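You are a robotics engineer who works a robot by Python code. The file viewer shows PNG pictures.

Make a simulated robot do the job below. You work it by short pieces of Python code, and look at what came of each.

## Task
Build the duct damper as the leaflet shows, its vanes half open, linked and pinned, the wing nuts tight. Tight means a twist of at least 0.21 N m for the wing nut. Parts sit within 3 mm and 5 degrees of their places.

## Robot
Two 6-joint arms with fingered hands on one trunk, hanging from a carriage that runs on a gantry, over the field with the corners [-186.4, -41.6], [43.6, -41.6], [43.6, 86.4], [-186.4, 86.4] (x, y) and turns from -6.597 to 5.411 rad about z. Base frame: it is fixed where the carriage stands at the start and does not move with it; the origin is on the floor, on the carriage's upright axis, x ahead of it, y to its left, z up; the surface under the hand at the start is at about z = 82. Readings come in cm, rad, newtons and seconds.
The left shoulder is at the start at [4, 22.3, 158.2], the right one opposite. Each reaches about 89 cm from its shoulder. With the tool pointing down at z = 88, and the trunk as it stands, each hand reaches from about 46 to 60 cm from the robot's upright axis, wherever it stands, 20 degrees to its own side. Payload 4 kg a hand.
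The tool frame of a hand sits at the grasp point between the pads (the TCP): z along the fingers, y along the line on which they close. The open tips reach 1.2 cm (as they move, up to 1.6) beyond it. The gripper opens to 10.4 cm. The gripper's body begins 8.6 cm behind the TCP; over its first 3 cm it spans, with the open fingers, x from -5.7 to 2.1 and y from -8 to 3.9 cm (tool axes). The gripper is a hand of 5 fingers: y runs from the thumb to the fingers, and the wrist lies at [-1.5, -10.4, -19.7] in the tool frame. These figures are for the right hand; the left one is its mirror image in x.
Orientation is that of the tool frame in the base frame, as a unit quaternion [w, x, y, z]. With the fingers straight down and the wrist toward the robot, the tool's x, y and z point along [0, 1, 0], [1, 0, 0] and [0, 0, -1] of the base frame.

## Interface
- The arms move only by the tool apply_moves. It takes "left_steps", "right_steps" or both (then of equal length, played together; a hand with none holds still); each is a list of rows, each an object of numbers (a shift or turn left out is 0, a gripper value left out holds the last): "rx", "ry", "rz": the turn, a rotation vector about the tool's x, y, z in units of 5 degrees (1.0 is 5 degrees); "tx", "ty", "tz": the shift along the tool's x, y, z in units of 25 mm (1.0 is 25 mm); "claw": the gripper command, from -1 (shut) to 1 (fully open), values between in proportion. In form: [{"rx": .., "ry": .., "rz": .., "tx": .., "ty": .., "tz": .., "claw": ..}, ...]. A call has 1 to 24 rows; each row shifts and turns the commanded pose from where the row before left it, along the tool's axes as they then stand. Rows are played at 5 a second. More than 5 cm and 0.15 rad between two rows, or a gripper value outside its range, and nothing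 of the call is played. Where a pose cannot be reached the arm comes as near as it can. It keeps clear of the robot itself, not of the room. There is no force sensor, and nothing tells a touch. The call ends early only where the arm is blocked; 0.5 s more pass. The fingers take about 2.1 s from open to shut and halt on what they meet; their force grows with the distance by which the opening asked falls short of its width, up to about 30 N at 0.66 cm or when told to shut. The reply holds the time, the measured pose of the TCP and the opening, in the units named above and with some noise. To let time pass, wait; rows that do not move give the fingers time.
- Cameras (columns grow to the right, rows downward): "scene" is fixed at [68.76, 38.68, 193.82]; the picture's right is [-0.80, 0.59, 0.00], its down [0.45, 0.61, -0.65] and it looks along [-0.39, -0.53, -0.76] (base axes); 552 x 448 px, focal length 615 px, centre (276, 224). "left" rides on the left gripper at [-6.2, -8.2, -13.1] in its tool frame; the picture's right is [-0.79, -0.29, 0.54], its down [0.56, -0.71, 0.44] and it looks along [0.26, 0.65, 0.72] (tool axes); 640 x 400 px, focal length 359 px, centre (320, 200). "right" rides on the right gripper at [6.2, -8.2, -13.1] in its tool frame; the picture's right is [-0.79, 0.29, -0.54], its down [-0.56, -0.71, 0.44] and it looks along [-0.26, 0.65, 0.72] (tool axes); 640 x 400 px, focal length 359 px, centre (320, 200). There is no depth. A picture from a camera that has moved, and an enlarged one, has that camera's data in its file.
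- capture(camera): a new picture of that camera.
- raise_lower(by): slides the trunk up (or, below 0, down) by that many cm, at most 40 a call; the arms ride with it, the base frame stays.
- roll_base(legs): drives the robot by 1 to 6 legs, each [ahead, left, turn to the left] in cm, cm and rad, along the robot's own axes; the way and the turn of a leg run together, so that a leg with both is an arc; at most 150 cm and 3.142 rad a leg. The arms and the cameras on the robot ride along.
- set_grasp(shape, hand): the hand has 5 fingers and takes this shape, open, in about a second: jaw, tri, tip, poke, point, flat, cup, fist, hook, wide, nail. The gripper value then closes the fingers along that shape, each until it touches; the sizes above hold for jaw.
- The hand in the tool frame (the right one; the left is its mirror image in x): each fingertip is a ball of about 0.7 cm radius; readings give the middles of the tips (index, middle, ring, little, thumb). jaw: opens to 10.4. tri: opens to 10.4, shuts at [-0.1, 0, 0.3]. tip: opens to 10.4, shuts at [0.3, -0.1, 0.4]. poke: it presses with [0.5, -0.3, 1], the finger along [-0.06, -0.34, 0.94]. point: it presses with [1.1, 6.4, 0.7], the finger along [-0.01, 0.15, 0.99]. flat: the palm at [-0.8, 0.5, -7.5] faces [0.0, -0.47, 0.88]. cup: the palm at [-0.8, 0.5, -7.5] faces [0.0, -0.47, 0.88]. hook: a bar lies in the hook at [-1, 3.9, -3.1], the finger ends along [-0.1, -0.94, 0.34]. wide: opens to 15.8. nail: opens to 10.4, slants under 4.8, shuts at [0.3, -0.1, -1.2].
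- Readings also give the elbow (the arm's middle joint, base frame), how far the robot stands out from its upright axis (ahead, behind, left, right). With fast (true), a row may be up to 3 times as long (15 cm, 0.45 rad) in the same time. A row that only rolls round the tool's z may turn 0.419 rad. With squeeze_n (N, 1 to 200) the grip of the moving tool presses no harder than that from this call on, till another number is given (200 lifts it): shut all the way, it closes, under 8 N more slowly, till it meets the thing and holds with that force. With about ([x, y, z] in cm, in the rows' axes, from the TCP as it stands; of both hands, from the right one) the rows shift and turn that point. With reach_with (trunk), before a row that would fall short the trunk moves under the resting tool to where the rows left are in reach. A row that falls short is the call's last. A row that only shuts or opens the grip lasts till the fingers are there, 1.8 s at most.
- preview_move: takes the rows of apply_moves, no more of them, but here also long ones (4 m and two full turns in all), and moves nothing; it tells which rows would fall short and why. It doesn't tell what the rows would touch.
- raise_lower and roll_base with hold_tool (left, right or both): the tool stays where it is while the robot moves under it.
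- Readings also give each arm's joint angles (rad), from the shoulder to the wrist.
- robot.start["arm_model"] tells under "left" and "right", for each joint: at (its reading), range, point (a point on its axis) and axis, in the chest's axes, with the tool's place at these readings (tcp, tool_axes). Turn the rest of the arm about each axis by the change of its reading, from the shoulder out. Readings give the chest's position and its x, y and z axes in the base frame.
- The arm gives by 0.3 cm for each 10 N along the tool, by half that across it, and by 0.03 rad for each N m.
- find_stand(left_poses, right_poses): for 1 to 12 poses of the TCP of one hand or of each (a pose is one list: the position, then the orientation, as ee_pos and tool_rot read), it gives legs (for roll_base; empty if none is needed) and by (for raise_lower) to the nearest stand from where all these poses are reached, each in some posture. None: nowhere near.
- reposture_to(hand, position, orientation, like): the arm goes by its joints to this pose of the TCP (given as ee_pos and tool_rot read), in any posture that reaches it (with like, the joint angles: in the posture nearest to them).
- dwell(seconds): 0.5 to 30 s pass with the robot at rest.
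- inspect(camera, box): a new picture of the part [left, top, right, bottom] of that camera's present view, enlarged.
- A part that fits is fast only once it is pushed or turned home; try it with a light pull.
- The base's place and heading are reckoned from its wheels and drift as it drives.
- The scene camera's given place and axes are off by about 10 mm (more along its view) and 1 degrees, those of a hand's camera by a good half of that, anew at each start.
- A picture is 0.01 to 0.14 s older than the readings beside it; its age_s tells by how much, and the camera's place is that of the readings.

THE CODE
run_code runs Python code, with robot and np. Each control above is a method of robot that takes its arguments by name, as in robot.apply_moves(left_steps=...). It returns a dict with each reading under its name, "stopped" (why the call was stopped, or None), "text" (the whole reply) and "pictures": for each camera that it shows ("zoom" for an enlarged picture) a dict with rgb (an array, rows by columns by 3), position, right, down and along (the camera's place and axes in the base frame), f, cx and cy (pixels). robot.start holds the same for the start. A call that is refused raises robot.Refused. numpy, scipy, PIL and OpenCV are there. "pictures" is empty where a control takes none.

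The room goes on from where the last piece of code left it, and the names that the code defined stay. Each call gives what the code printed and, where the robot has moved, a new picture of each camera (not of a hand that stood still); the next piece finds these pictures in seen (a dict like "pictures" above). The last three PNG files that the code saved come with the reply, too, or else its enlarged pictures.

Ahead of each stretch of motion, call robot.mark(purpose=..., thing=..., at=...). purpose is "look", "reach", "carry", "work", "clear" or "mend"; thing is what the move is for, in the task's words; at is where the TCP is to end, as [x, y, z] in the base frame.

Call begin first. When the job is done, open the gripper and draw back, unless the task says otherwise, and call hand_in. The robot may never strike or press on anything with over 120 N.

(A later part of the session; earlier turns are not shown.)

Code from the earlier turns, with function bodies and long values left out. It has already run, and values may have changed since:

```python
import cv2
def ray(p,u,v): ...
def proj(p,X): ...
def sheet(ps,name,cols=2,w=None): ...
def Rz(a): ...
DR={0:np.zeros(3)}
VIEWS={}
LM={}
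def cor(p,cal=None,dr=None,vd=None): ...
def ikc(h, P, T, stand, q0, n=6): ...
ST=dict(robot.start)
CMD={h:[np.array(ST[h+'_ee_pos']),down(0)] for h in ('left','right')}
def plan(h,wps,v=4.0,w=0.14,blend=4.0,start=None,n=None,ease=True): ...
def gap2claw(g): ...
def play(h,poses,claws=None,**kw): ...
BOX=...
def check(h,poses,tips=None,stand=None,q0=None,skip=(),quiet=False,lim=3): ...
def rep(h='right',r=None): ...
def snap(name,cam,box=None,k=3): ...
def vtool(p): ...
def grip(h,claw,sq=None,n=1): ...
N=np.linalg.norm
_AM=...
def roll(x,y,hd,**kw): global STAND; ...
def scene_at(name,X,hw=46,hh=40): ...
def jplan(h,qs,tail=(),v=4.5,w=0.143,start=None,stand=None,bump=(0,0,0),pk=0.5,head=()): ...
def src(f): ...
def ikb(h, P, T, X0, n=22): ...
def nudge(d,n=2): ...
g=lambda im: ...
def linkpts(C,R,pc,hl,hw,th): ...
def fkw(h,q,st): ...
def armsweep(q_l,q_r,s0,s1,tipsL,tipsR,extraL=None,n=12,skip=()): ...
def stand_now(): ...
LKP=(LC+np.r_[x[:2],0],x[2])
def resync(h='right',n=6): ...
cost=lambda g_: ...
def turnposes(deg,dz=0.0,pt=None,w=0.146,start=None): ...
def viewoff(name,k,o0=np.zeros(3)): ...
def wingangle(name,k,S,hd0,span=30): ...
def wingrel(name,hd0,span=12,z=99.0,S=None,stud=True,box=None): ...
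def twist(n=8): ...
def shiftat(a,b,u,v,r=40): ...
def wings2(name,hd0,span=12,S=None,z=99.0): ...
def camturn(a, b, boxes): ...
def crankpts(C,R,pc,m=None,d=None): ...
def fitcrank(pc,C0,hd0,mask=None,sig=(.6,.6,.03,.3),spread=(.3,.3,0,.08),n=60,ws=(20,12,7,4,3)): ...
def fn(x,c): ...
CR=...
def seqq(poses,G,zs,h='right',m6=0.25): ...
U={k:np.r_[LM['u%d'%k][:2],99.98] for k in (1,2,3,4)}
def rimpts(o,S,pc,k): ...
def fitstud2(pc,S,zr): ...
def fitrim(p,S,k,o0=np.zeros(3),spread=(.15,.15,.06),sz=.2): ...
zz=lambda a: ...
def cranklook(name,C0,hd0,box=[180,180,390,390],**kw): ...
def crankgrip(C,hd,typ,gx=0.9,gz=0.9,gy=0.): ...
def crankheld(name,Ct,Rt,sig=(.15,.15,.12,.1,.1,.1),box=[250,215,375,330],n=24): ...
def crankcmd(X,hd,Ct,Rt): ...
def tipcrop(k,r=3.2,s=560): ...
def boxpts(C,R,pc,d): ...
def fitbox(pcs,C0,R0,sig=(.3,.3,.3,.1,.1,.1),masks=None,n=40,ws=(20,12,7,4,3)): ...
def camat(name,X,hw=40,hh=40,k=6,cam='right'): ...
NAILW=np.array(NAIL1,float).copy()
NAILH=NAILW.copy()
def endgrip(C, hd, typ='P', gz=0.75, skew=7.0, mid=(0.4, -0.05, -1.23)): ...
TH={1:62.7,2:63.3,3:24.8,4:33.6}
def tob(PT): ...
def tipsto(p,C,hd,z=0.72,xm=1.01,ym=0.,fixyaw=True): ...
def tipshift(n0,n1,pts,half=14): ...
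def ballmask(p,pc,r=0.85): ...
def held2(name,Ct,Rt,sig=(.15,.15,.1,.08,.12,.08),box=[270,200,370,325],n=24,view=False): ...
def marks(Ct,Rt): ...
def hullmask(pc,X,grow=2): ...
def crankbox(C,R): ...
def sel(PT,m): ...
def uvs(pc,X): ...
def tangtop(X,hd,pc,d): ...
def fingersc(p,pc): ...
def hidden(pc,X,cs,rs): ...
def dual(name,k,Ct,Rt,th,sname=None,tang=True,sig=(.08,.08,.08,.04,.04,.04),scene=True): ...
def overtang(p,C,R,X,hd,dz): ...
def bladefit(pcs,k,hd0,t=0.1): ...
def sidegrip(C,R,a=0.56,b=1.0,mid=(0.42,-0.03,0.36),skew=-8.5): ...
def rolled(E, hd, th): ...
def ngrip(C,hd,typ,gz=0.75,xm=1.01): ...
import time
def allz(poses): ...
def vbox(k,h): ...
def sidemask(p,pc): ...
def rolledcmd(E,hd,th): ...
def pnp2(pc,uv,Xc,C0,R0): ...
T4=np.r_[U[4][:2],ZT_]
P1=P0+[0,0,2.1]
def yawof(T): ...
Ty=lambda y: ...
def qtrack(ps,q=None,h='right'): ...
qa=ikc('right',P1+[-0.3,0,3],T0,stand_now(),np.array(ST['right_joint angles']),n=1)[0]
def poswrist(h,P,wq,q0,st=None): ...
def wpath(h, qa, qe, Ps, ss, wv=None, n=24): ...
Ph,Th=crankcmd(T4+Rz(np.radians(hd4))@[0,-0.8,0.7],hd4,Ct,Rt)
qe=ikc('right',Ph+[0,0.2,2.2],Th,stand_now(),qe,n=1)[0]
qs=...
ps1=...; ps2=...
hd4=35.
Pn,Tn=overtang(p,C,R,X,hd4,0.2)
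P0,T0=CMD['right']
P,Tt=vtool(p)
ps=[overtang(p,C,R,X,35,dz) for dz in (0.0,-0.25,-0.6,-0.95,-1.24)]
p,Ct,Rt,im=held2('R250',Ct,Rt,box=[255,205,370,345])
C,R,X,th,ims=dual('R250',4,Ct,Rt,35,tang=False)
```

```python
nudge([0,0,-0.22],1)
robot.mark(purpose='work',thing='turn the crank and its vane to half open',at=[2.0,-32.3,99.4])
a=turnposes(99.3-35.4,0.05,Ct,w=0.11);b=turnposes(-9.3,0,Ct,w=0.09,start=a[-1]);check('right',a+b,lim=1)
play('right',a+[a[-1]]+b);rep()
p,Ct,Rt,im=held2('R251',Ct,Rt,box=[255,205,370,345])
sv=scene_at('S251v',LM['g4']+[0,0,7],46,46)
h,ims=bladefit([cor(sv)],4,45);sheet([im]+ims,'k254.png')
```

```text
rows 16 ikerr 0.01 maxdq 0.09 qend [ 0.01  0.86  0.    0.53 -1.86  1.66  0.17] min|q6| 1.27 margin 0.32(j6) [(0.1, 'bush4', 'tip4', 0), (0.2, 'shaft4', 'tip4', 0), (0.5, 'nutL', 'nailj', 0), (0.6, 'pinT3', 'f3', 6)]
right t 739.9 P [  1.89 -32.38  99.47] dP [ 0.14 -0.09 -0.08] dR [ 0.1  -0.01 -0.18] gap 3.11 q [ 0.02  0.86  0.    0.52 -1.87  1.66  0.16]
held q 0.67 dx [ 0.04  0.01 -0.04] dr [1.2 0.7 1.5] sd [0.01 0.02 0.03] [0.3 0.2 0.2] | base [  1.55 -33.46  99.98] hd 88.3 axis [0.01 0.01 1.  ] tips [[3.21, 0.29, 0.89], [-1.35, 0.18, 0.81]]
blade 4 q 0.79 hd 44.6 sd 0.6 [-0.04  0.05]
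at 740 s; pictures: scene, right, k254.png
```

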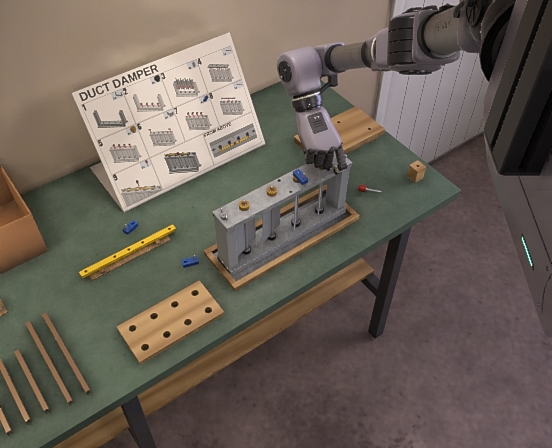

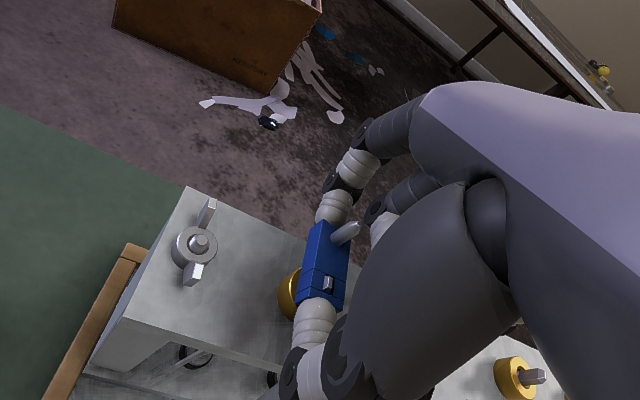

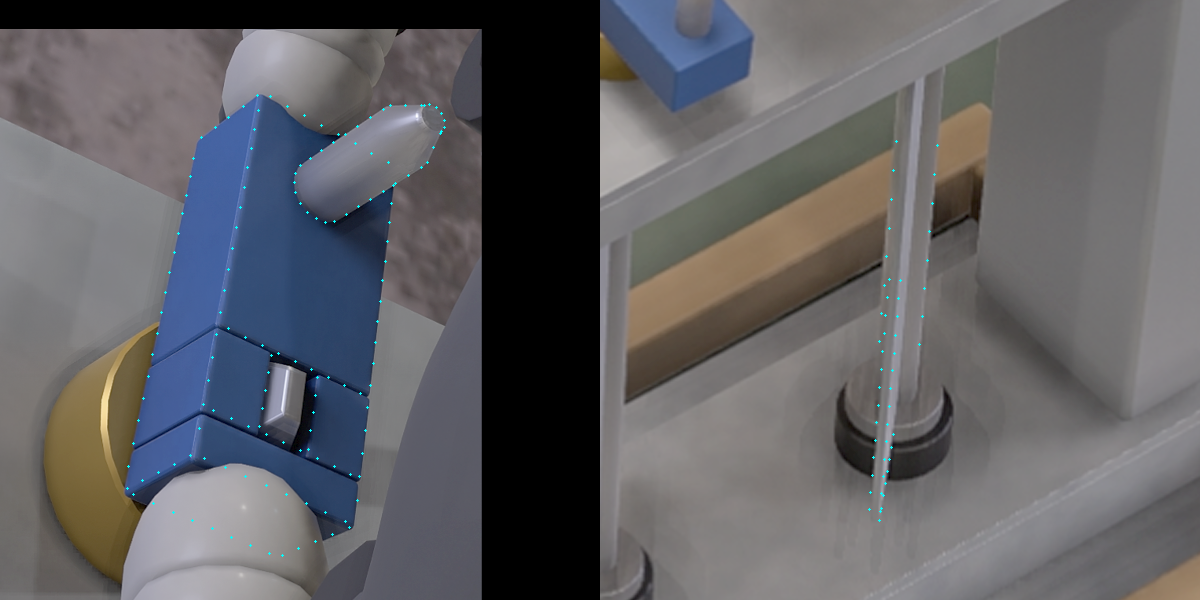

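```python
BOX['crankT4']=([0.8,-34.2,99.9],[2.4,-30.6,101.25]);BOX['pinT4']=([1.3,-31.6,101],[1.95,-31.0,102.7]);BOX['vane4']=vbox(4,45)
def qual2(h,X,br):
    rg=_AM[h][5].copy();rg[1,0]=-0.15;rg[2,0]=0.35
    return np.minimum(np.minimum(X-rg[:,0],rg[:,1]-X).min(1),br*X[:,4]-0.15)
def track2(poses,stands,br,h='right'):
    S=np.array(stands,float);c,s=np.cos(S[:,2]),np.sin(S[:,2]);Rb=np.zeros((len(S),3,3));Rb[:,0,0]=c;Rb[:,0,1]=-s;Rb[:,1,0]=s;Rb[:,1,1]=c;Rb[:,2,2]=1
    Q=[];XX=[];X=None
    for P,T in poses:
        Pc=np.einsum('nji,nj->ni',Rb,P-S[:,[0,1,3]]);Tc=Rb.transpose(0,2,1)@T
        if X is None:
            X=np.zeros((len(S),6));q=np.full(len(S),-9.)
            for sd_ in ((0,.4,1.4,-.6,-1,2),(0,.4,1.4,1,-1,-1),(0,.3,1.2,-1.7,-1,.6),(0,.3,1.2,1.7,-1,0),(0,.3,1.2,0,-1,0),(0,.5,1.2,1.5,-1.4,-2.3)):
                sd_=np.array(sd_,float)
                if br>0: sd_[3]-=np.pi*(np.sign(sd_[3]) or 1)*0.9;sd_[4]*=-1;sd_[5]-=np.pi*(np.sign(sd_[5]) or 1)*0.9
                m=q<-5
                if not m.any(): break
                Xn,e=ikb(h,Pc[m],Tc[m],np.tile(sd_,(m.sum(),1)));q[m]=np.where((e<0.05)&(br*Xn[:,4]>0),qual2(h,Xn,br),-9);X[m]=Xn
        else:
            Xn,e=ikb(h,Pc,Tc,X,n=12);q=np.where((e<0.05)&(np.abs(Xn-X).max(1)<0.8),qual2(h,Xn,br),-9);X=Xn
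        Q.append(q);XX.append(X)
    return np.array(Q).T,np.array(XX).transpose(1,0,2)
G=[(x,y,h) for x in range(15,71,5) for y in range(9,34,4) for h in np.arange(-2.0,-0.1,0.2)];zs=[140,146,152,158,164];SS=[g_+(z,) for g_ in G for z in zs]
C2d=CR[2][0]+Rz(np.radians(163))@[-1.6,0,0]
TP={'c2S':[ngrip(CR[2][0],163,'S'),ngrip(C2d,163,'S')],'c1S':[ngrip(*CR[1],'S')],'c1P':[ngrip(*CR[1],'P')]}
for k in (1,2):
    for ty in 'SP': TP['t%d%s'%(k,ty)]=[ngrip(U[k],h,ty) for h in (63,80,100)]
t0=time.time();RES={}
for nm,poses in TP.items():
    for br in (-1,1):
        Q,X=track2(poses,SS,br);RES[nm,br]=(Q.min(1).reshape(len(G),len(zs)),X[:,0].reshape(len(G),len(zs),6));print(nm,br,(RES[nm,br][0].max(1)>0.15).sum(),end=' | ')
    if time.time()-t0>200: break
print(time.time()-t0)
```

```text
c2S -1 161 | c2S 1 148 | c1S -1 50 | c1S 1 20 | c1P -1 117 | c1P 1 50 | t1S -1 197 | t1S 1 229 | t1P -1 303 | t1P 1 6 | t2S -1 162 | t2S 1 205 | t2P -1 315 | t2P 1 7 | 82.4412009716034
at 740 s; pictures: none, as the robot has not moved
```

```python
def best(keys,n=5,samez=False):
    A=np.array([RES[k][0] for k in keys])
    sc=A.min(0).max(1) if samez else A.max(2).min(0);i=np.argsort(-sc)[:n]
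    print(keys,'samez' if samez else '')
    for j in i: print('  ',G[j][0],G[j][1],round(G[j][2],1),'%.2f'%sc[j],[zs[A[:,j].min(0).argmax()]] if samez else [zs[a[j].argmax()] for a in A])
for ks in ([('c2S',1),('t1S',1),('t2S',1),('c1S',1)],[('c2S',1),('t1S',1),('c1P',1)],[('c2S',1),('t1S',1),('c1P',-1),('t2P',-1)],[('c2S',-1),('t1S',-1),('c1P',-1),('t2P',-1)],[('c2S',1),('t1S',1),('c1S',-1),('t2S',-1)],[('c2S',1),('t1S',1)],[('c2S',1),('t2S',1)],[('c1P',-1),('t2P',-1)],[('c1P',-1),('t1P',-1)]):
    best(ks,3);best(ks,3,True)
```

```text
[('c2S', 1), ('t1S', 1), ('t2S', 1), ('c1S', 1)] 
   45 9 -0.4 0.25 [146, 164, 164, 140]
   40 9 -0.4 0.24 [146, 164, 164, 140]
   20 9 -0.2 0.22 [146, 164, 164, 140]
[('c2S', 1), ('t1S', 1), ('t2S', 1), ('c1S', 1)] samez
   15 9 -2.0 -9.00 [140]
   15 9 -1.8 -9.00 [140]
   15 9 -1.6 -9.00 [140]
[('c2S', 1), ('t1S', 1), ('c1P', 1)] 
   40 17 -0.2 0.32 [146, 164, 140]
   50 13 -0.4 0.26 [146, 164, 140]
   55 9 -0.4 0.25 [146, 164, 140]
[('c2S', 1), ('t1S', 1), ('c1P', 1)] samez
   15 9 -2.0 -9.00 [140]
   15 9 -1.8 -9.00 [140]
   15 9 -1.6 -9.00 [140]
[('c2S', 1), ('t1S', 1), ('c1P', -1), ('t2P', -1)] 
   20 9 -0.2 0.21 [146, 164, 140, 164]
   30 9 -0.4 0.15 [146, 164, 140, 164]
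   30 13 -0.4 0.13 [146, 164, 140, 164]
[('c2S', 1), ('t1S', 1), ('c1P', -1), ('t2P', -1)] samez
   15 9 -2.0 -9.00 [140]
   15 9 -1.8 -9.00 [140]
   15 9 -1.6 -9.00 [140]
[('c2S', -1), ('t1S', -1), ('c1P', -1), ('t2P', -1)] 
   40 9 -0.8 0.19 [152, 152, 140, 164]
   45 9 -0.8 0.19 [152, 158, 140, 164]
   40 13 -0.6 0.17 [152, 164, 140, 164]
[('c2S', -1), ('t1S', -1), ('c1P', -1), ('t2P', -1)] samez
   15 9 -2.0 -9.00 [140]
   15 9 -1.8 -9.00 [140]
   15 9 -1.6 -9.00 [140]
[('c2S', 1), ('t1S', 1), ('c1S', -1), ('t2S', -1)] 
   40 13 -0.4 0.29 [146, 164, 140, 164]
   20 13 -0.2 0.25 [146, 164, 140, 164]
   35 13 -0.4 0.24 [146, 164, 140, 164]
[('c2S', 1), ('t1S', 1), ('c1S', -1), ('t2S', -1)] samez
   15 9 -2.0 -9.00 [140]
   15 9 -1.8 -9.00 [140]
   15 9 -1.6 -9.00 [140]
[('c2S', 1), ('t1S', 1)] 
   30 17 -0.2 0.37 [146, 164]
   45 13 -0.4 0.35 [146, 164]
   65 9 -0.8 0.34 [140, 158]
[('c2S', 1), ('t1S', 1)] samez
   70 13 -0.8 0.06 [152]
   60 9 -0.6 0.03 [158]
   65 17 -0.6 0.03 [152]
[('c2S', 1), ('t2S', 1)] 
   25 17 -0.2 0.33 [146, 164]
   30 17 -0.2 0.32 [146, 164]
   40 13 -0.4 0.32 [146, 164]
[('c2S', 1), ('t2S', 1)] samez
   60 17 -0.6 0.07 [152]
   55 9 -1.2 0.05 [152]
   65 9 -0.8 0.04 [152]
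[('c1P', -1), ('t2P', -1)] 
   40 9 -0.8 0.27 [140, 164]
   30 9 -0.6 0.24 [140, 164]
   25 9 -0.4 0.24 [140, 164]
[('c1P', -1), ('t2P', -1)] samez
   15 9 -2.0 -9.00 [140]
   15 9 -1.8 -9.00 [140]
   15 9 -1.6 -9.00 [140]
[('c1P', -1), ('t1P', -1)] 
   30 13 -0.4 0.31 [140, 164]
   45 9 -0.8 0.30 [140, 164]
   40 13 -0.6 0.28 [140, 164]
[('c1P', -1), ('t1P', -1)] samez
   15 9 -2.0 -9.00 [140]
   15 9 -1.8 -9.00 [140]
   15 9 -1.6 -9.00 [140]
at 740 s; pictures: none, as the robot has not moved
```

```python
for k,p in VIEWS.items():
    if k.startswith('L') and 'tips' in p: print(k,p['P'].round(1),p['tips'][[0,1,2,4]].round(1).tolist())
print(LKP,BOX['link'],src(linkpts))
```

```text
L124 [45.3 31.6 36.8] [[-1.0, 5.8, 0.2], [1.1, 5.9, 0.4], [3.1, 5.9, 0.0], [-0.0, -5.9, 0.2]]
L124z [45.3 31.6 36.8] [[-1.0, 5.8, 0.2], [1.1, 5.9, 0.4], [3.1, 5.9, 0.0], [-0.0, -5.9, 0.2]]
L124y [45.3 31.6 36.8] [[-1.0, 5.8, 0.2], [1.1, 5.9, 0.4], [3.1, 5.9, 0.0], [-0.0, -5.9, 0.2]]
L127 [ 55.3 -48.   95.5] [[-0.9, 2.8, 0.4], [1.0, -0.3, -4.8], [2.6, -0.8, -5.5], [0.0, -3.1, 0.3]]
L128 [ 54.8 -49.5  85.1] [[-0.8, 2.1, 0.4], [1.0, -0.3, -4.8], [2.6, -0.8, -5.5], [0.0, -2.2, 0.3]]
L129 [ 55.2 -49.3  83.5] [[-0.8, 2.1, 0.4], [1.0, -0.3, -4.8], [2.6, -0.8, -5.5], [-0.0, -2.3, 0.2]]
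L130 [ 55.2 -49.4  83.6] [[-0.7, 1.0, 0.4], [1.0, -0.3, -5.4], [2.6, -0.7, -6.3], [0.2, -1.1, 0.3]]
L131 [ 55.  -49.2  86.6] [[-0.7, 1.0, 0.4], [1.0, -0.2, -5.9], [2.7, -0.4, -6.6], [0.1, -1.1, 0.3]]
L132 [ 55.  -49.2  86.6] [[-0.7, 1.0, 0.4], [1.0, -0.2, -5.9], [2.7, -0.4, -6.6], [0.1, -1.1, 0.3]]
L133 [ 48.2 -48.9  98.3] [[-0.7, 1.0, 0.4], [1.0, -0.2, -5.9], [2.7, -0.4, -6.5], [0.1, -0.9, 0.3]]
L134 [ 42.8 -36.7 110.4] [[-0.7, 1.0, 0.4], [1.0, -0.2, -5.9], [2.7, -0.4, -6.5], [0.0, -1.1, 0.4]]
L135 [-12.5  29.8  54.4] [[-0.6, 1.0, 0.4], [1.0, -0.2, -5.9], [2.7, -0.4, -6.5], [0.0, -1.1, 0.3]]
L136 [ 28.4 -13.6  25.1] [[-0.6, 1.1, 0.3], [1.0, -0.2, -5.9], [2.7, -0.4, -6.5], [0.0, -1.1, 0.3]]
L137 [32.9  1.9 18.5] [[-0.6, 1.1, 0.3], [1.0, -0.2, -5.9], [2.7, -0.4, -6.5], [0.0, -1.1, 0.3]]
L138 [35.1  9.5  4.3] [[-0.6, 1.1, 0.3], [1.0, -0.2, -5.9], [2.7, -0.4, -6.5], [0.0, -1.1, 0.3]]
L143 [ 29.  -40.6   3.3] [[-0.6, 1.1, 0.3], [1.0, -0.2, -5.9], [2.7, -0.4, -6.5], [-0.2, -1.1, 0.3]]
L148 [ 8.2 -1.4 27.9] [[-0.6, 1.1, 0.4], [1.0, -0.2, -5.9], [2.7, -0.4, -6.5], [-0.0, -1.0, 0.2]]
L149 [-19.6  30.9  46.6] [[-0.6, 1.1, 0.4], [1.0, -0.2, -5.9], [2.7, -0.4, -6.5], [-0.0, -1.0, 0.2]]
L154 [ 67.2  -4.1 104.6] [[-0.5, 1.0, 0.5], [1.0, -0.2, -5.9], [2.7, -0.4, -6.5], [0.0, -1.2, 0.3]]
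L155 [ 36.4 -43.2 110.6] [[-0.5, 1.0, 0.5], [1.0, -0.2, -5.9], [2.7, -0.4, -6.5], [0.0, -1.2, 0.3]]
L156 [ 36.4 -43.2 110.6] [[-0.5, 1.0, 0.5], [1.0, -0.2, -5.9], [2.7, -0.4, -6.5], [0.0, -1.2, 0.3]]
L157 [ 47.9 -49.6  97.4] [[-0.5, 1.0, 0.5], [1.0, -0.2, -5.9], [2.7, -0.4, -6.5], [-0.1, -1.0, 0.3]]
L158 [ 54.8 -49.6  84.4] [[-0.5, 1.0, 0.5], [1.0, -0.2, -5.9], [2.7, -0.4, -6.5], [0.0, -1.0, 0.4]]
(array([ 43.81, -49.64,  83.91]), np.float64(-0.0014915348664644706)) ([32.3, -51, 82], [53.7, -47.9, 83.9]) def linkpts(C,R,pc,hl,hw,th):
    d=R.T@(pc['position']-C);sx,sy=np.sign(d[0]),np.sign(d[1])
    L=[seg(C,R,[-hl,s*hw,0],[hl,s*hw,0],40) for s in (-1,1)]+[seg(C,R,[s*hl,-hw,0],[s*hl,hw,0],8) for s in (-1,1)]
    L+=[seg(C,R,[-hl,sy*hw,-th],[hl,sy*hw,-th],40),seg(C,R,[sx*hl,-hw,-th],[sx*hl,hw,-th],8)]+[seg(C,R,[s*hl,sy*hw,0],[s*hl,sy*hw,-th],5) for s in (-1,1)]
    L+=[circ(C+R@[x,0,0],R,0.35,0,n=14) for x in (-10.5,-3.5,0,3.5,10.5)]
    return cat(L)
at 740 s; pictures: none, as the robot has not moved
```

```python
G=[(x,y,h) for x in range(20,56,4) for y in (8,11,14,17) for h in np.arange(-1.0,-0.05,0.15)];zs=[137,140,143,146,150,156,160,164,168];SS=[g_+(z,) for g_ in G for z in zs]
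for ty in 'AB':
    TP['lp'+ty]=[ngrip(np.array([43.81,-49.64,83.11]),0,ty,gz=.4,xm=0)];TP['lq'+ty]=[ngrip(np.array([12.11,-31.3,101.06+dz]),0,ty,gz=.4,xm=0) for dz in (0,4)]
t0=time.time();RES={}
for nm,poses in TP.items():
    for br in (-1,1):
        if nm in('t1P','t2P') and br==1: continue
        Q,X=track2(poses,SS,br);RES[nm,br]=(Q.min(1).reshape(len(G),len(zs)),X[:,0].reshape(len(G),len(zs),6));print(nm,br,(RES[nm,br][0].max(1)>0.15).sum(),end=' | ')
print(time.time()-t0)
base=[('c2S',1),('t1S',1),('t2S',1),('c1S',1)]
for ks in (base,base+[('lpB',1),('lqB',1)],base+[('lpA',-1),('lqA',-1)],base+[('lpA',1),('lqA',1)],base[:2]+[('c1P',-1),('t2P',-1),('lpA',-1),('lqA',-1)]): best(ks,4)
```

```text
c2S -1 94 | c2S 1 112 | c1S -1 153 | c1S 1 102 | c1P -1 161 | c1P 1 79 | t1S -1 222 | t1S 1 236 | t1P -1 157 | t2S -1 205 | t2S 1 221 | t2P -1 138 | lpA -1 202 | lpA 1 83 | lqA -1 119 | lqA 1 6 | lpB -1 131 | lpB 1 82 | lqB -1 172 | lqB 1 186 | 74.3132734298706
[('c2S', 1), ('t1S', 1), ('t2S', 1), ('c1S', 1)] 
   24 11 -0.1 0.34 [150, 168, 168, 137]
   20 8 -0.1 0.33 [150, 168, 168, 137]
   32 11 -0.2 0.33 [150, 168, 168, 137]
   32 8 -0.2 0.33 [150, 168, 168, 137]
[('c2S', 1), ('t1S', 1), ('t2S', 1), ('c1S', 1), ('lpB', 1), ('lqB', 1)] 
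   40 11 -0.4 0.25 [146, 168, 164, 137, 137, 168]
   36 11 -0.4 0.25 [146, 168, 168, 137, 137, 168]
   28 11 -0.2 0.21 [146, 168, 168, 137, 137, 168]
   36 8 -0.4 0.21 [146, 168, 168, 137, 137, 168]
[('c2S', 1), ('t1S', 1), ('t2S', 1), ('c1S', 1), ('lpA', -1), ('lqA', -1)] 
   20 8 -0.2 0.19 [146, 168, 168, 137, 137, 168]
   20 11 -0.2 0.18 [146, 168, 168, 137, 137, 168]
   24 14 -0.2 0.16 [146, 164, 168, 137, 137, 168]
   24 11 -0.2 0.14 [146, 168, 168, 137, 137, 168]
[('c2S', 1), ('t1S', 1), ('t2S', 1), ('c1S', 1), ('lpA', 1), ('lqA', 1)] 
   20 8 -0.2 0.13 [146, 168, 168, 137, 156, 168]
   28 8 -0.4 0.11 [146, 168, 168, 137, 156, 168]
   28 11 -0.4 0.10 [146, 168, 168, 137, 156, 168]
   36 11 -0.5 0.07 [143, 164, 164, 137, 156, 168]
[('c2S', 1), ('t1S', 1), ('c1P', -1), ('t2P', -1), ('lpA', -1), ('lqA', -1)] 
   20 8 -0.2 0.19 [146, 168, 140, 164, 137, 168]
   20 11 -0.2 0.18 [146, 168, 137, 168, 137, 168]
   24 14 -0.2 0.16 [146, 164, 137, 168, 137, 168]
   24 11 -0.2 0.14 [146, 168, 140, 168, 137, 168]
at 740 s; pictures: none, as the robot has not moved
```

```python
G=[(x,y,h) for x in range(24,61,4) for y in (8,11,14,17,20) for h in np.arange(-1.0,-0.05,0.15)];zs=[134,137,140,143,146,150,158,162.3];SS=[g_+(z,) for g_ in G for z in zs]
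t0=time.time();RES={}
for nm,br in (('c2S',1),('c1S',1),('c1P',1),('t1S',1),('t2S',1),('lpB',1),('lqB',1),('c1S',-1),('t1S',-1),('t2S',-1),('lpB',-1),('lqB',-1)):
    Q,X=track2(TP[nm],SS,br);RES[nm,br]=(Q.min(1).reshape(len(G),len(zs)),X[:,0].reshape(len(G),len(zs),6))
print(time.time()-t0)
for ks in (base,base+[('lpB',1),('lqB',1)],[('lpB',1),('lqB',1)]): best(ks,6)
j=G.index([g_ for g_ in G if g_[:2]==(40,11) and abs(g_[2]+.4)<.01][0])
for k in base+[('lpB',1),('lqB',1)]: print(k,RES[k][0][j].round(2),RES[k][1][j][RES[k][0][j].argmax()].round(2))
```

```text
65.50818634033203
[('c2S', 1), ('t1S', 1), ('t2S', 1), ('c1S', 1)] 
   44 14 -0.4 0.30 [146, 162.3, 162.3, 134]
   40 14 -0.4 0.29 [146, 162.3, 162.3, 134]
   52 8 -0.5 0.26 [134, 162.3, 162.3, 134]
   48 11 -0.5 0.26 [146, 162.3, 162.3, 134]
   48 8 -0.5 0.26 [146, 162.3, 162.3, 134]
   36 14 -0.4 0.25 [146, 162.3, 162.3, 134]
[('c2S', 1), ('t1S', 1), ('t2S', 1), ('c1S', 1), ('lpB', 1), ('lqB', 1)] 
   56 8 -0.7 0.19 [143, 162.3, 162.3, 134, 140, 162.3]
   44 14 -0.5 0.19 [143, 162.3, 162.3, 134, 134, 162.3]
   48 14 -0.5 0.17 [143, 162.3, 162.3, 134, 134, 162.3]
   52 8 -0.7 0.17 [143, 162.3, 162.3, 134, 140, 162.3]
   52 11 -0.7 0.17 [143, 162.3, 158, 134, 137, 162.3]
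   60 8 -0.8 0.16 [140, 158, 158, 134, 137, 158]
[('lpB', 1), ('lqB', 1)] 
   36 8 -0.7 0.24 [137, 162.3]
   28 8 -0.5 0.24 [134, 162.3]
   32 11 -0.5 0.23 [134, 162.3]
   52 11 -0.7 0.23 [137, 162.3]
   40 8 -0.7 0.22 [137, 162.3]
   44 8 -0.7 0.22 [140, 162.3]
('c2S', 1) [ 0.18  0.19  0.21  0.25  0.3   0.25 -9.   -9.  ] [-0.26  0.69  1.19 -2.49  1.68 -0.21]
('t1S', 1) [-9.   -9.   -9.   -9.   -9.   -9.    0.06  0.26] [-0.89  0.8   1.11 -1.    0.99  0.48]
('t2S', 1) [-9.   -9.   -9.   -9.   -9.   -9.   -9.    0.21] [-0.94  0.78  0.97 -0.9   1.06  0.27]
('c1S', 1) [ 0.57  0.41  0.23 -0.06 -9.   -9.   -9.   -9.  ] [-0.5   1.05  0.92 -0.77  0.91  1.22]
('lpB', 1) [ 0.37  0.36  0.19 -0.08 -9.   -9.   -9.   -9.  ] [-0.05  0.94  0.84 -1.58  1.64  0.69]
('lqB', 1) [-9. -9. -9. -9. -9. -9. -9. -9.] [-0.92  1.39  1.59 -0.98  1.14  0.75]
at 740 s; pictures: none, as the robot has not moved
```

```python
for g_ in ((44,14,-.5),(46,12.5,-.55),(48,12,-.6),(45,11,-.58)):
    print(g_,[(k[0],)+(lambda Q:(round(Q.max(),2),zs[Q.argmax()]))(track2(TP[k[0]],[g_+(z,) for z in zs],1)[0].min(1)) for k in base+[('lpB',1),('lqB',1)]])
P0,T0=CMD['right'];Pa=P0+[0,0,6.0];s0=stand_now()
qr=check('right',plan('right',[(Pa,T0)],v=2.5),tips=NAILW);ql=np.array(ST['left_joint angles'])
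s1=(46,12.5,-.55,s0[3]);print(armsweep(ql,qr,s0,s1,ST['left_fingertips'],NAILW,n=20));print(fkw('right',qr,s1)[0],fkw('left',ql,s1)[0])
s2=s1[:3]+(144,);print(armsweep(ql,qr,s1,s2,ST['left_fingertips'],NAILW,n=6))
```

```text
(44, 14, -0.5) [('c2S', np.float64(0.25), 146), ('t1S', np.float64(0.42), 162.3), ('t2S', np.float64(0.4), 162.3), ('c1S', np.float64(0.25), 134), ('lpB', np.float64(0.25), 134), ('lqB', np.float64(0.12), 162.3)]
(46, 12.5, -0.55) [('c2S', np.float64(0.22), 143), ('t1S', np.float64(0.42), 162.3), ('t2S', np.float64(0.4), 162.3), ('c1S', np.float64(0.33), 134), ('lpB', np.float64(0.24), 134), ('lqB', np.float64(0.13), 162.3)]
(48, 12, -0.6) [('c2S', np.float64(0.21), 143), ('t1S', np.float64(0.46), 162.3), ('t2S', np.float64(0.38), 162.3), ('c1S', np.float64(0.32), 134), ('lpB', np.float64(0.22), 137), ('lqB', np.float64(0.17), 162.3)]
(45, 11, -0.58) [('c2S', np.float64(0.17), 143), ('t1S', np.float64(0.43), 162.3), ('t2S', np.float64(0.38), 162.3), ('c1S', np.float64(0.43), 134), ('lpB', np.float64(0.27), 137), ('lqB', np.float64(0.12), 162.3)]
rows 4 ikerr 0.00 maxdq 0.12 qend [-0.21  1.    0.    0.85 -1.61  1.68  0.34] min|q6| 1.67 margin 0.33(j6) [(0.5, 'pinT4', 'f1', 0), (0.6, 'crankT4', 'tip4', 0), (1.0, 'shaft4', 'tip4', 0), (1.4, 'bush4', 'tip4', 0), (1.8, 'pinT3', 'f3', 0)]
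[(3.5, 'pinT3', 'right', 'tip0', np.float64(0.2)), (3.6, 'pinT4', 'right', 'tip0', np.float64(0.1)), (3.7, 'pinT3', 'right', 'tip0', np.float64(0.3))]
[ 32.93 -46.31 105.55] [ 94.4   17.95 118.85]
[(4.7, 'toprail', 'right', 'nailj', np.float64(0.8)), (5.1, 'toprail', 'right', 'nailj', np.float64(1.0)), (5.2, 'toprail', 'right', 'nailj', np.float64(0.6))]
at 740 s; pictures: none, as the robot has not moved
```

```python
robot.mark(purpose='clear',thing='blue crank on tang 4',at=[1.8,-32.4,105.5])
grip('right',gap2claw(4.6));play('right',plan('right',[(Pa,T0)],v=2.5))
robot.mark(purpose='reach',thing='third blue crank',at=[34.2,-39.1,82])
roll(48,12,-0.6);resync('right');rep()
sv=snap('S252','scene',[205,135,365,215],6);sheet([g(sv['rgb'])],'k255.png')
```

```text
stand 16 [ 43.49  11.89  -0.6  158.63] [43.4, 11.94, -0.599]
resync [ 0.29 -0.02 -0.02] [ 0.08 -0.06 -0.11] sd [0.03 0.04 0.06]
right t 744.9 P [ 27.83 -46.27 105.46] dP [-0.03 -0.04 -0.07] dR [ 0.01  0.11 -0.03] gap 4.75 q [-0.2   1.    0.    0.84 -1.62  1.68  0.34]
at 745 s; pictures: scene, right, left, k255.png
```

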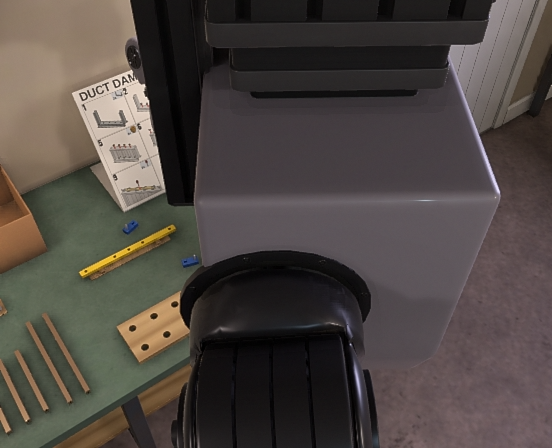

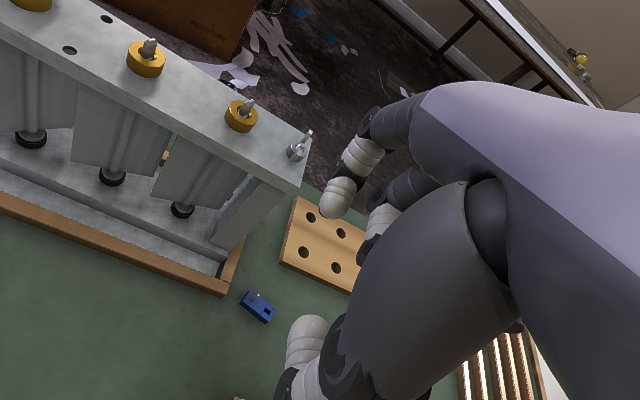

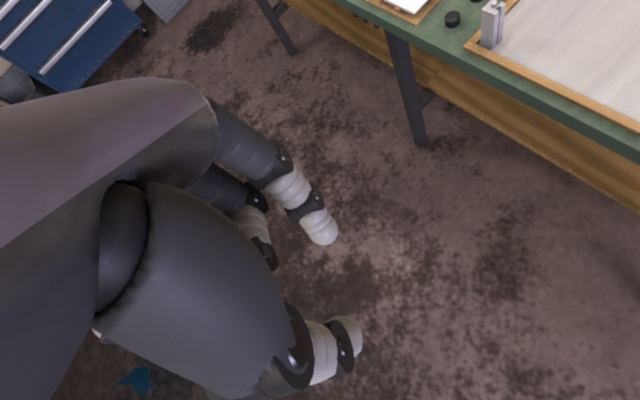

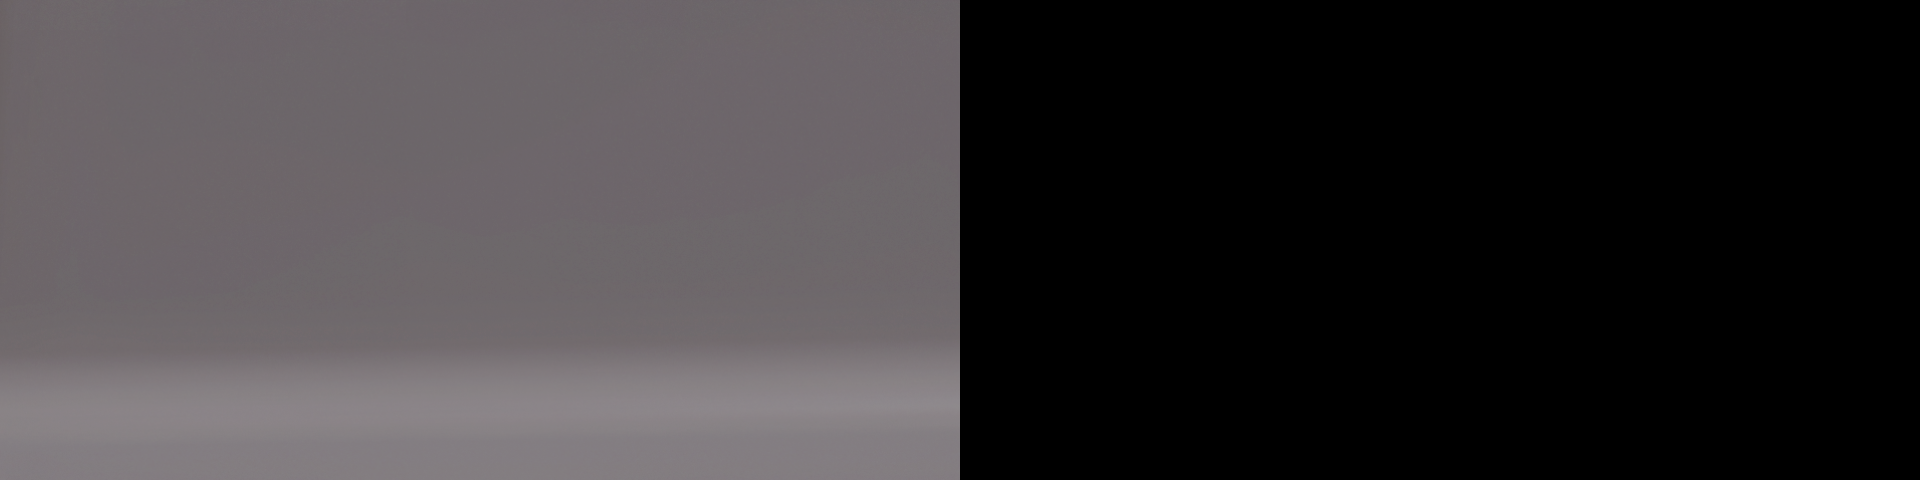

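```python
s=stand_now();g_=s[:3];zs=[132,134,137,140,143,146,150,158,162.3]
for k in base+[('lpB',1),('lqB',1)]:
    Q,X=track2(TP[k[0]],[g_+(z,) for z in zs],1);print(k,Q.min(1).round(2),X[Q.min(1).argmax(),0].round(2))
p=snap('R253','right',[0,0,330,330],3)
for k in (1,2): viewoff('R253',k)
C,hd,im=fitcrank(cor(p),*CR[2]);sheet([g(p['rgb']),im],'k256.png');print(DR[16])
```

```text
('c2S', 1) [-9.   -9.    0.02  0.07  0.14  0.09  0.01 -9.   -9.  ] [-0.13  0.65  1.27 -2.67  1.84 -0.34]
('t1S', 1) [-9.   -9.   -9.   -9.   -9.   -9.   -9.    0.32  0.5 ] [-0.65  0.83  1.02 -1.26  1.17  0.54]
('t2S', 1) [-9.   -9.   -9.   -9.   -9.   -9.   -9.    0.22  0.44] [-0.71  0.84  0.87 -1.14  1.21  0.34]
('c1S', 1) [ 0.45  0.36  0.2  -0.05 -9.   -9.   -9.   -9.   -9.  ] [-0.06  0.96  0.8  -1.25  1.16  1.34]
('lpB', 1) [ 0.18  0.21  0.19 -0.07 -9.   -9.   -9.   -9.   -9.  ] [ 0.31  0.78  0.7  -1.98  1.8   0.59]
('lqB', 1) [-9.   -9.   -9.   -9.   -9.   -9.   -9.   -9.    0.19] [-0.76  0.89  0.91 -1.32  1.27  0.13]
bush q 0.94 [-0.02  0.06  0.  ]
bush q 0.96 [-0.07  0.04  0.  ]
crank q 0.95 [ 34.97 -39.58  82.  ] hd 163.0
[-0.1   0.03  0.  ]
at 745 s; pictures: k256.png
```

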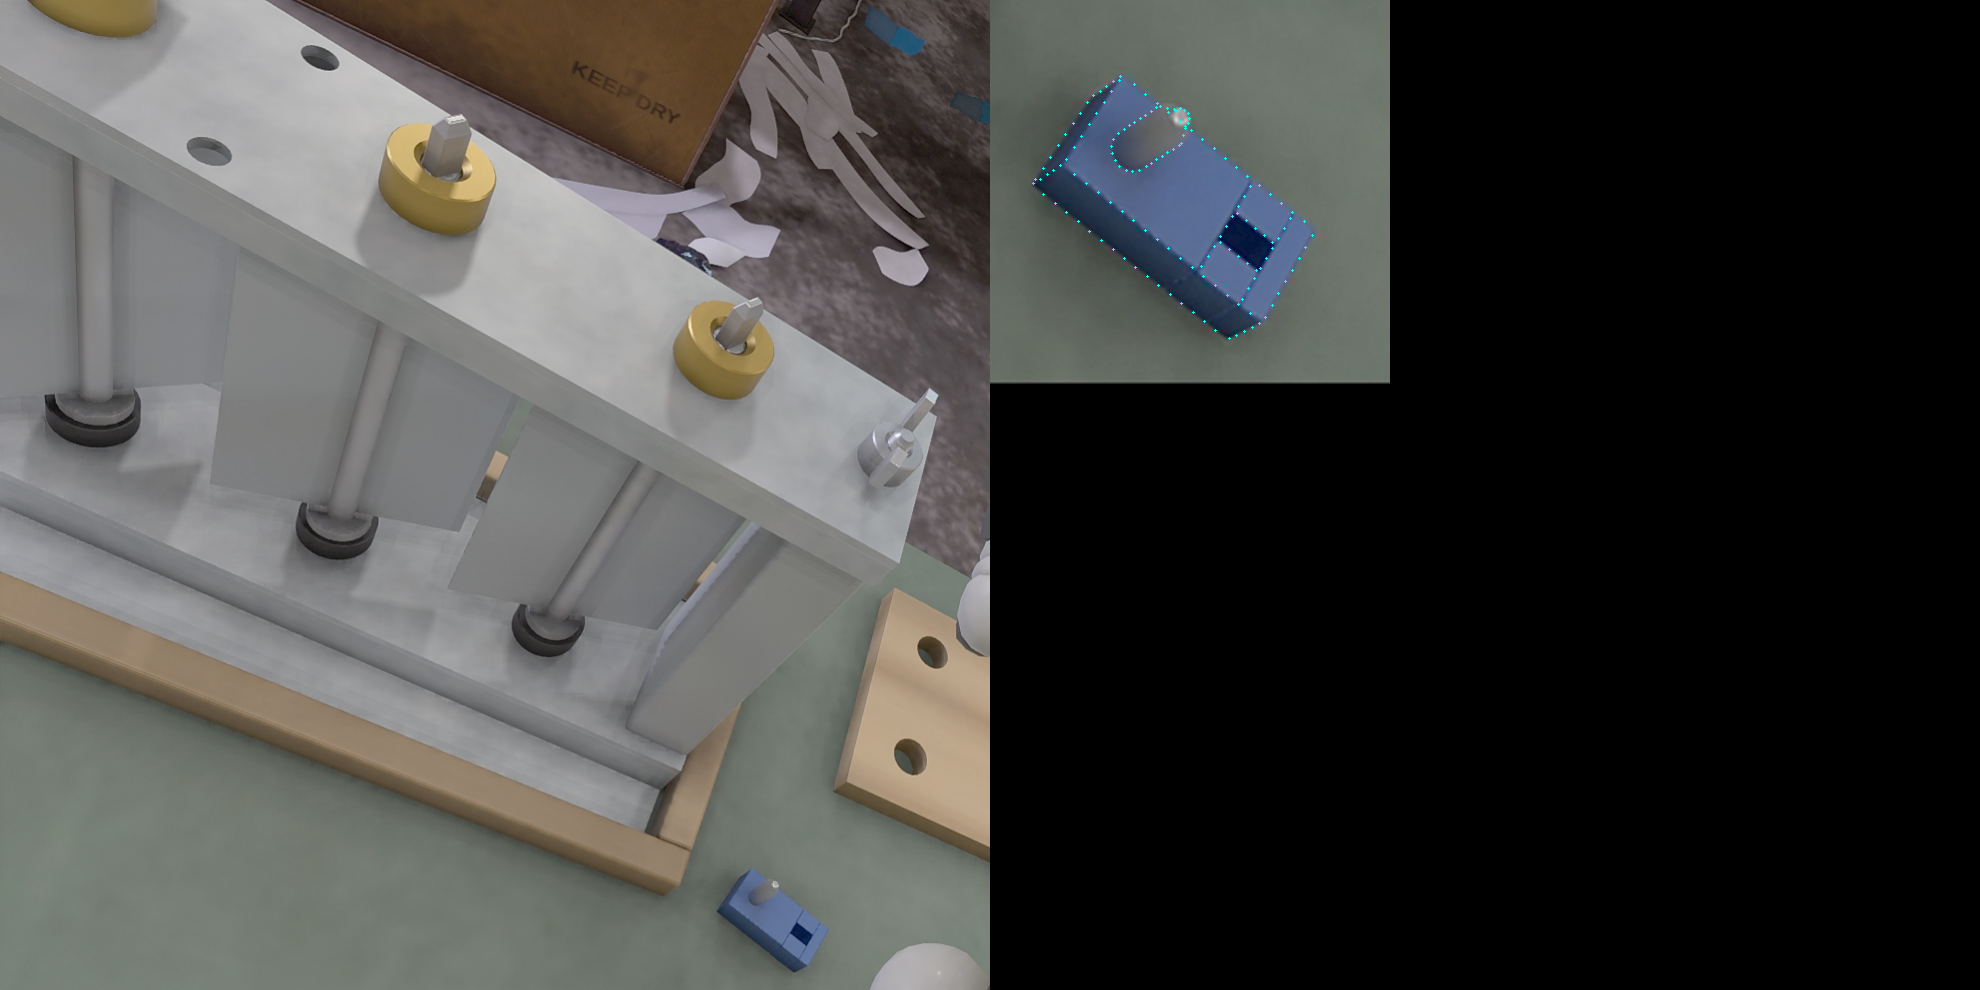

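```python
CR[2]=(C.copy(),hd);s0=stand_now();s2=s0[:3]+(143.3,);qr=np.array(ST['right_joint angles'])
print(armsweep(ql,qr,s0,s2,ST['left_fingertips'],NAILW,n=6))
P0,T0=CMD['right'];by=143.3-s0[3];P1=P0+[0,0,by]
Pg,Tg=tob(ngrip(*CR[2],'S'));Ph=Pg+[0,0,2.4]
ps=plan('right',[(Ph+[0.8,-1.5,3.5],Rz(np.radians(-20))@Tg),(Ph,Tg)],v=2.5,w=0.143,blend=3,start=(P1,T0))
q=check('right',ps,tips=NAILW,stand=s2,q0=qr)
for dx,dz in ((0,0.65),(1.0,0.65),(1.8,0.5),(1.8,0)):
    check('right',[(Pg+Rz(np.radians(163))@[-dx,0,dz],Tg)],tips=NAILW,stand=s2,q0=q)
```

```text
[(3.3, 'toprail', 'right', 'nailj', np.float64(0.8)), (3.7, 'toprail', 'right', 'nailj', np.float64(0.6)), (3.9, 'postR', 'right', 'nailj', np.float64(1.0))]
rows 11 ikerr 0.00 maxdq 0.11 qend [-0.15  0.68  0.    1.35 -2.62  1.89 -0.31] min|q6| 1.70 margin 0.08(j6) [(0.5, 'postR', 'nailj', 8), (1.2, 'nest', 'tip0', 10), (1.6, 'rail', 'nailj', 10), (2.4, 'table', 'tip4', 10), (2.5, 'vane1', 'nailj', 10)]
rows 1 ikerr 0.00 maxdq 0.06 qend [-0.13  0.65  0.    1.29 -2.67  1.85 -0.33] min|q6| 1.85 margin 0.15(j6) [(-0.3, 'nest', 'nailj', 0), (0.6, 'postR', 'nailj', 0), (0.6, 'rail', 'nailj', 0), (0.6, 'table', 'tip4', 0), (1.4, 'rack', 'f3', 0)]
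rows 1 ikerr 0.00 maxdq 0.08 qend [-0.1   0.63  0.    1.27 -2.69  1.87 -0.34] min|q6| 1.87 margin 0.14(j6) [(0.1, 'nest', 'nailj', 0), (0.6, 'table', 'tip4', 0), (1.1, 'postR', 'nailj', 0), (1.3, 'rail', 'nailj', 0), (1.6, 'rack', 'f3', 0)]
rows 1 ikerr 0.00 maxdq 0.10 qend [-0.08  0.62  0.    1.25 -2.71  1.87 -0.35] min|q6| 1.87 margin 0.13(j6) [(0.3, 'nest', 'nailj', 0), (0.5, 'table', 'tip4', 0), (1.6, 'rack', 'f3', 0), (1.7, 'postR', 'nailj', 0), (2.0, 'rail', 'nailj', 0)]
rows 1 ikerr 0.00 maxdq 0.12 qend [-0.07  0.61  0.    1.23 -2.72  1.86 -0.36] min|q6| 1.86 margin 0.14(j5) [(0.0, 'nest', 'nailj', 0), (-0.0, 'table', 'tip4', 0), (1.3, 'rack', 'f3', 0), (1.7, 'postR', 'nailj', 0), (1.7, 'rail', 'nailj', 0)]
at 745 s; pictures: none, as the robot has not moved
```

```python
p=snap('R254','right',[305,100,415,230],6);pc=cor(p);P,Tt=vtool(p)
im=g(p['rgb']).copy();t=p['tips'][0];print(t)
for dy in np.arange(0,4.1,.5):
    for dz in np.arange(0,-4.1,-.5):
        u,v=proj(pc,P+Tt@(t+[0.85,dy,dz]));cv2.circle(im,(int(u),int(v)),3 if (dy%1==0 and dz%1==0) else 1,(255,0,0) if dy==0 or dz==0 else (0,255,255),-1)
sheet([cv2.resize(im,None,fx=1.3,fy=1.3)],'k257.png')
```

```text
[ 0.96  2.85 -1.25]
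at 745 s; pictures: k257.png
```

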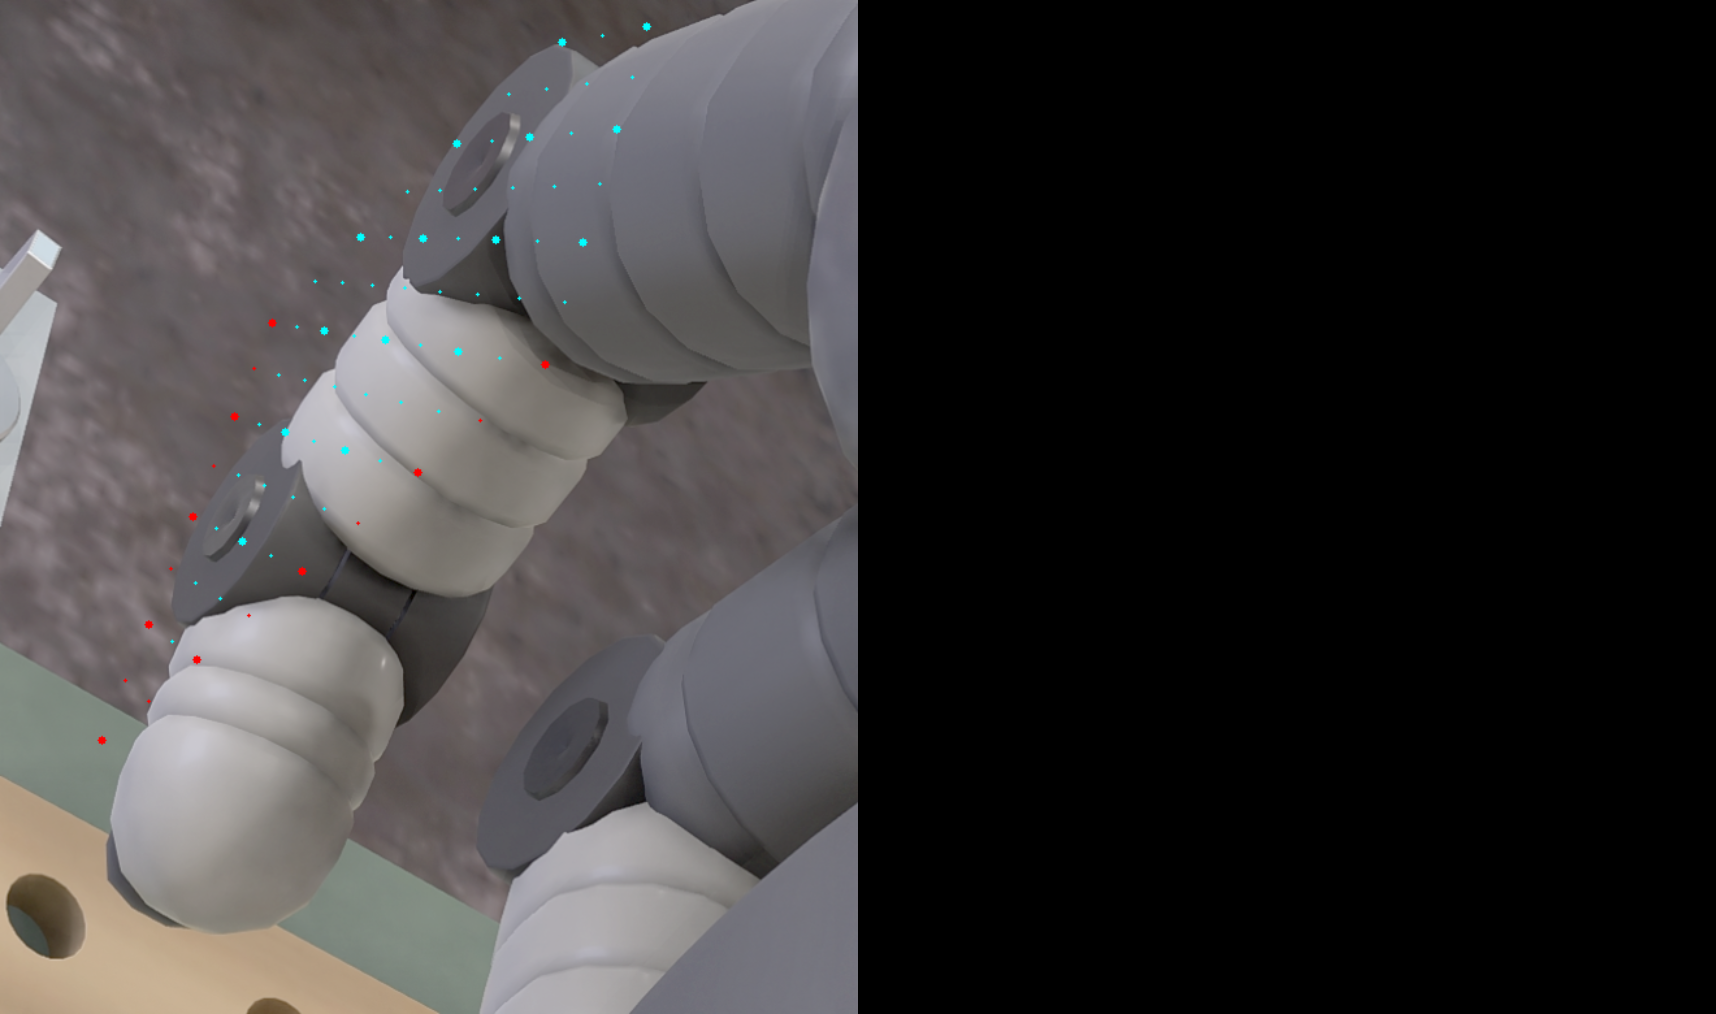

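```python
def toolray(p,c,u,v):
    P,Tt=vtool(p);d=ray(c,u,v);return Tt.T@(c['position']-P),Tt.T@d/N(d)
a=VIEWS['S230'];im=cv2.resize(g(a['rgb'])[290:400,125:255],None,fx=6,fy=6,interpolation=cv2.INTER_CUBIC)
cs=cor(a);t=VIEWS['R230']['tips'][0];P2,T2=vtool(VIEWS['R230'])
for nm,uv in (('dip',(232,518)),('pip',(480,165))):
    o,d=toolray(p,pc,uv[0]/1.3,uv[1]/1.3)
    for xo in (0.6,0.7,0.8,0.9,1.0,1.1,1.2):
        X=o+d*((t[0]+xo-o[0])/d[0]);u,v=proj(cs,P2+T2@X);cv2.circle(im,(int((u-125+.5)*6),int((v-290+.5)*6)),3,(255,0,0) if xo==0.8 else (0,255,255),-1);print(nm,xo,(X-p['tips'][0]).round(2))
u,v=proj(cs,P2+T2@t);cv2.circle(im,(int((u-125+.5)*6),int((v-290+.5)*6)),int(6*.7*cs['f']/((P2-cs['position'])@cs['along'])),(0,255,0),1)
sheet([im],'k258.png')
```

```text
dip 0.6 [0.56 2.34 0.13]
dip 0.7 [ 0.66  2.03 -0.15]
dip 0.8 [ 0.76  1.73 -0.43]
dip 0.9 [ 0.86  1.43 -0.71]
dip 1.0 [ 0.96  1.12 -0.98]
dip 1.1 [ 1.06  0.82 -1.26]
dip 1.2 [ 1.16  0.52 -1.54]
pip 0.6 [ 0.56  4.32 -1.77]
pip 0.7 [ 0.66  3.97 -2.  ]
pip 0.8 [ 0.76  3.62 -2.24]
pip 0.9 [ 0.86  3.27 -2.47]
pip 1.0 [ 0.96  2.92 -2.7 ]
pip 1.1 [ 1.06  2.57 -2.94]
pip 1.2 [ 1.16  2.22 -3.17]
at 745 s; pictures: k258.png
```

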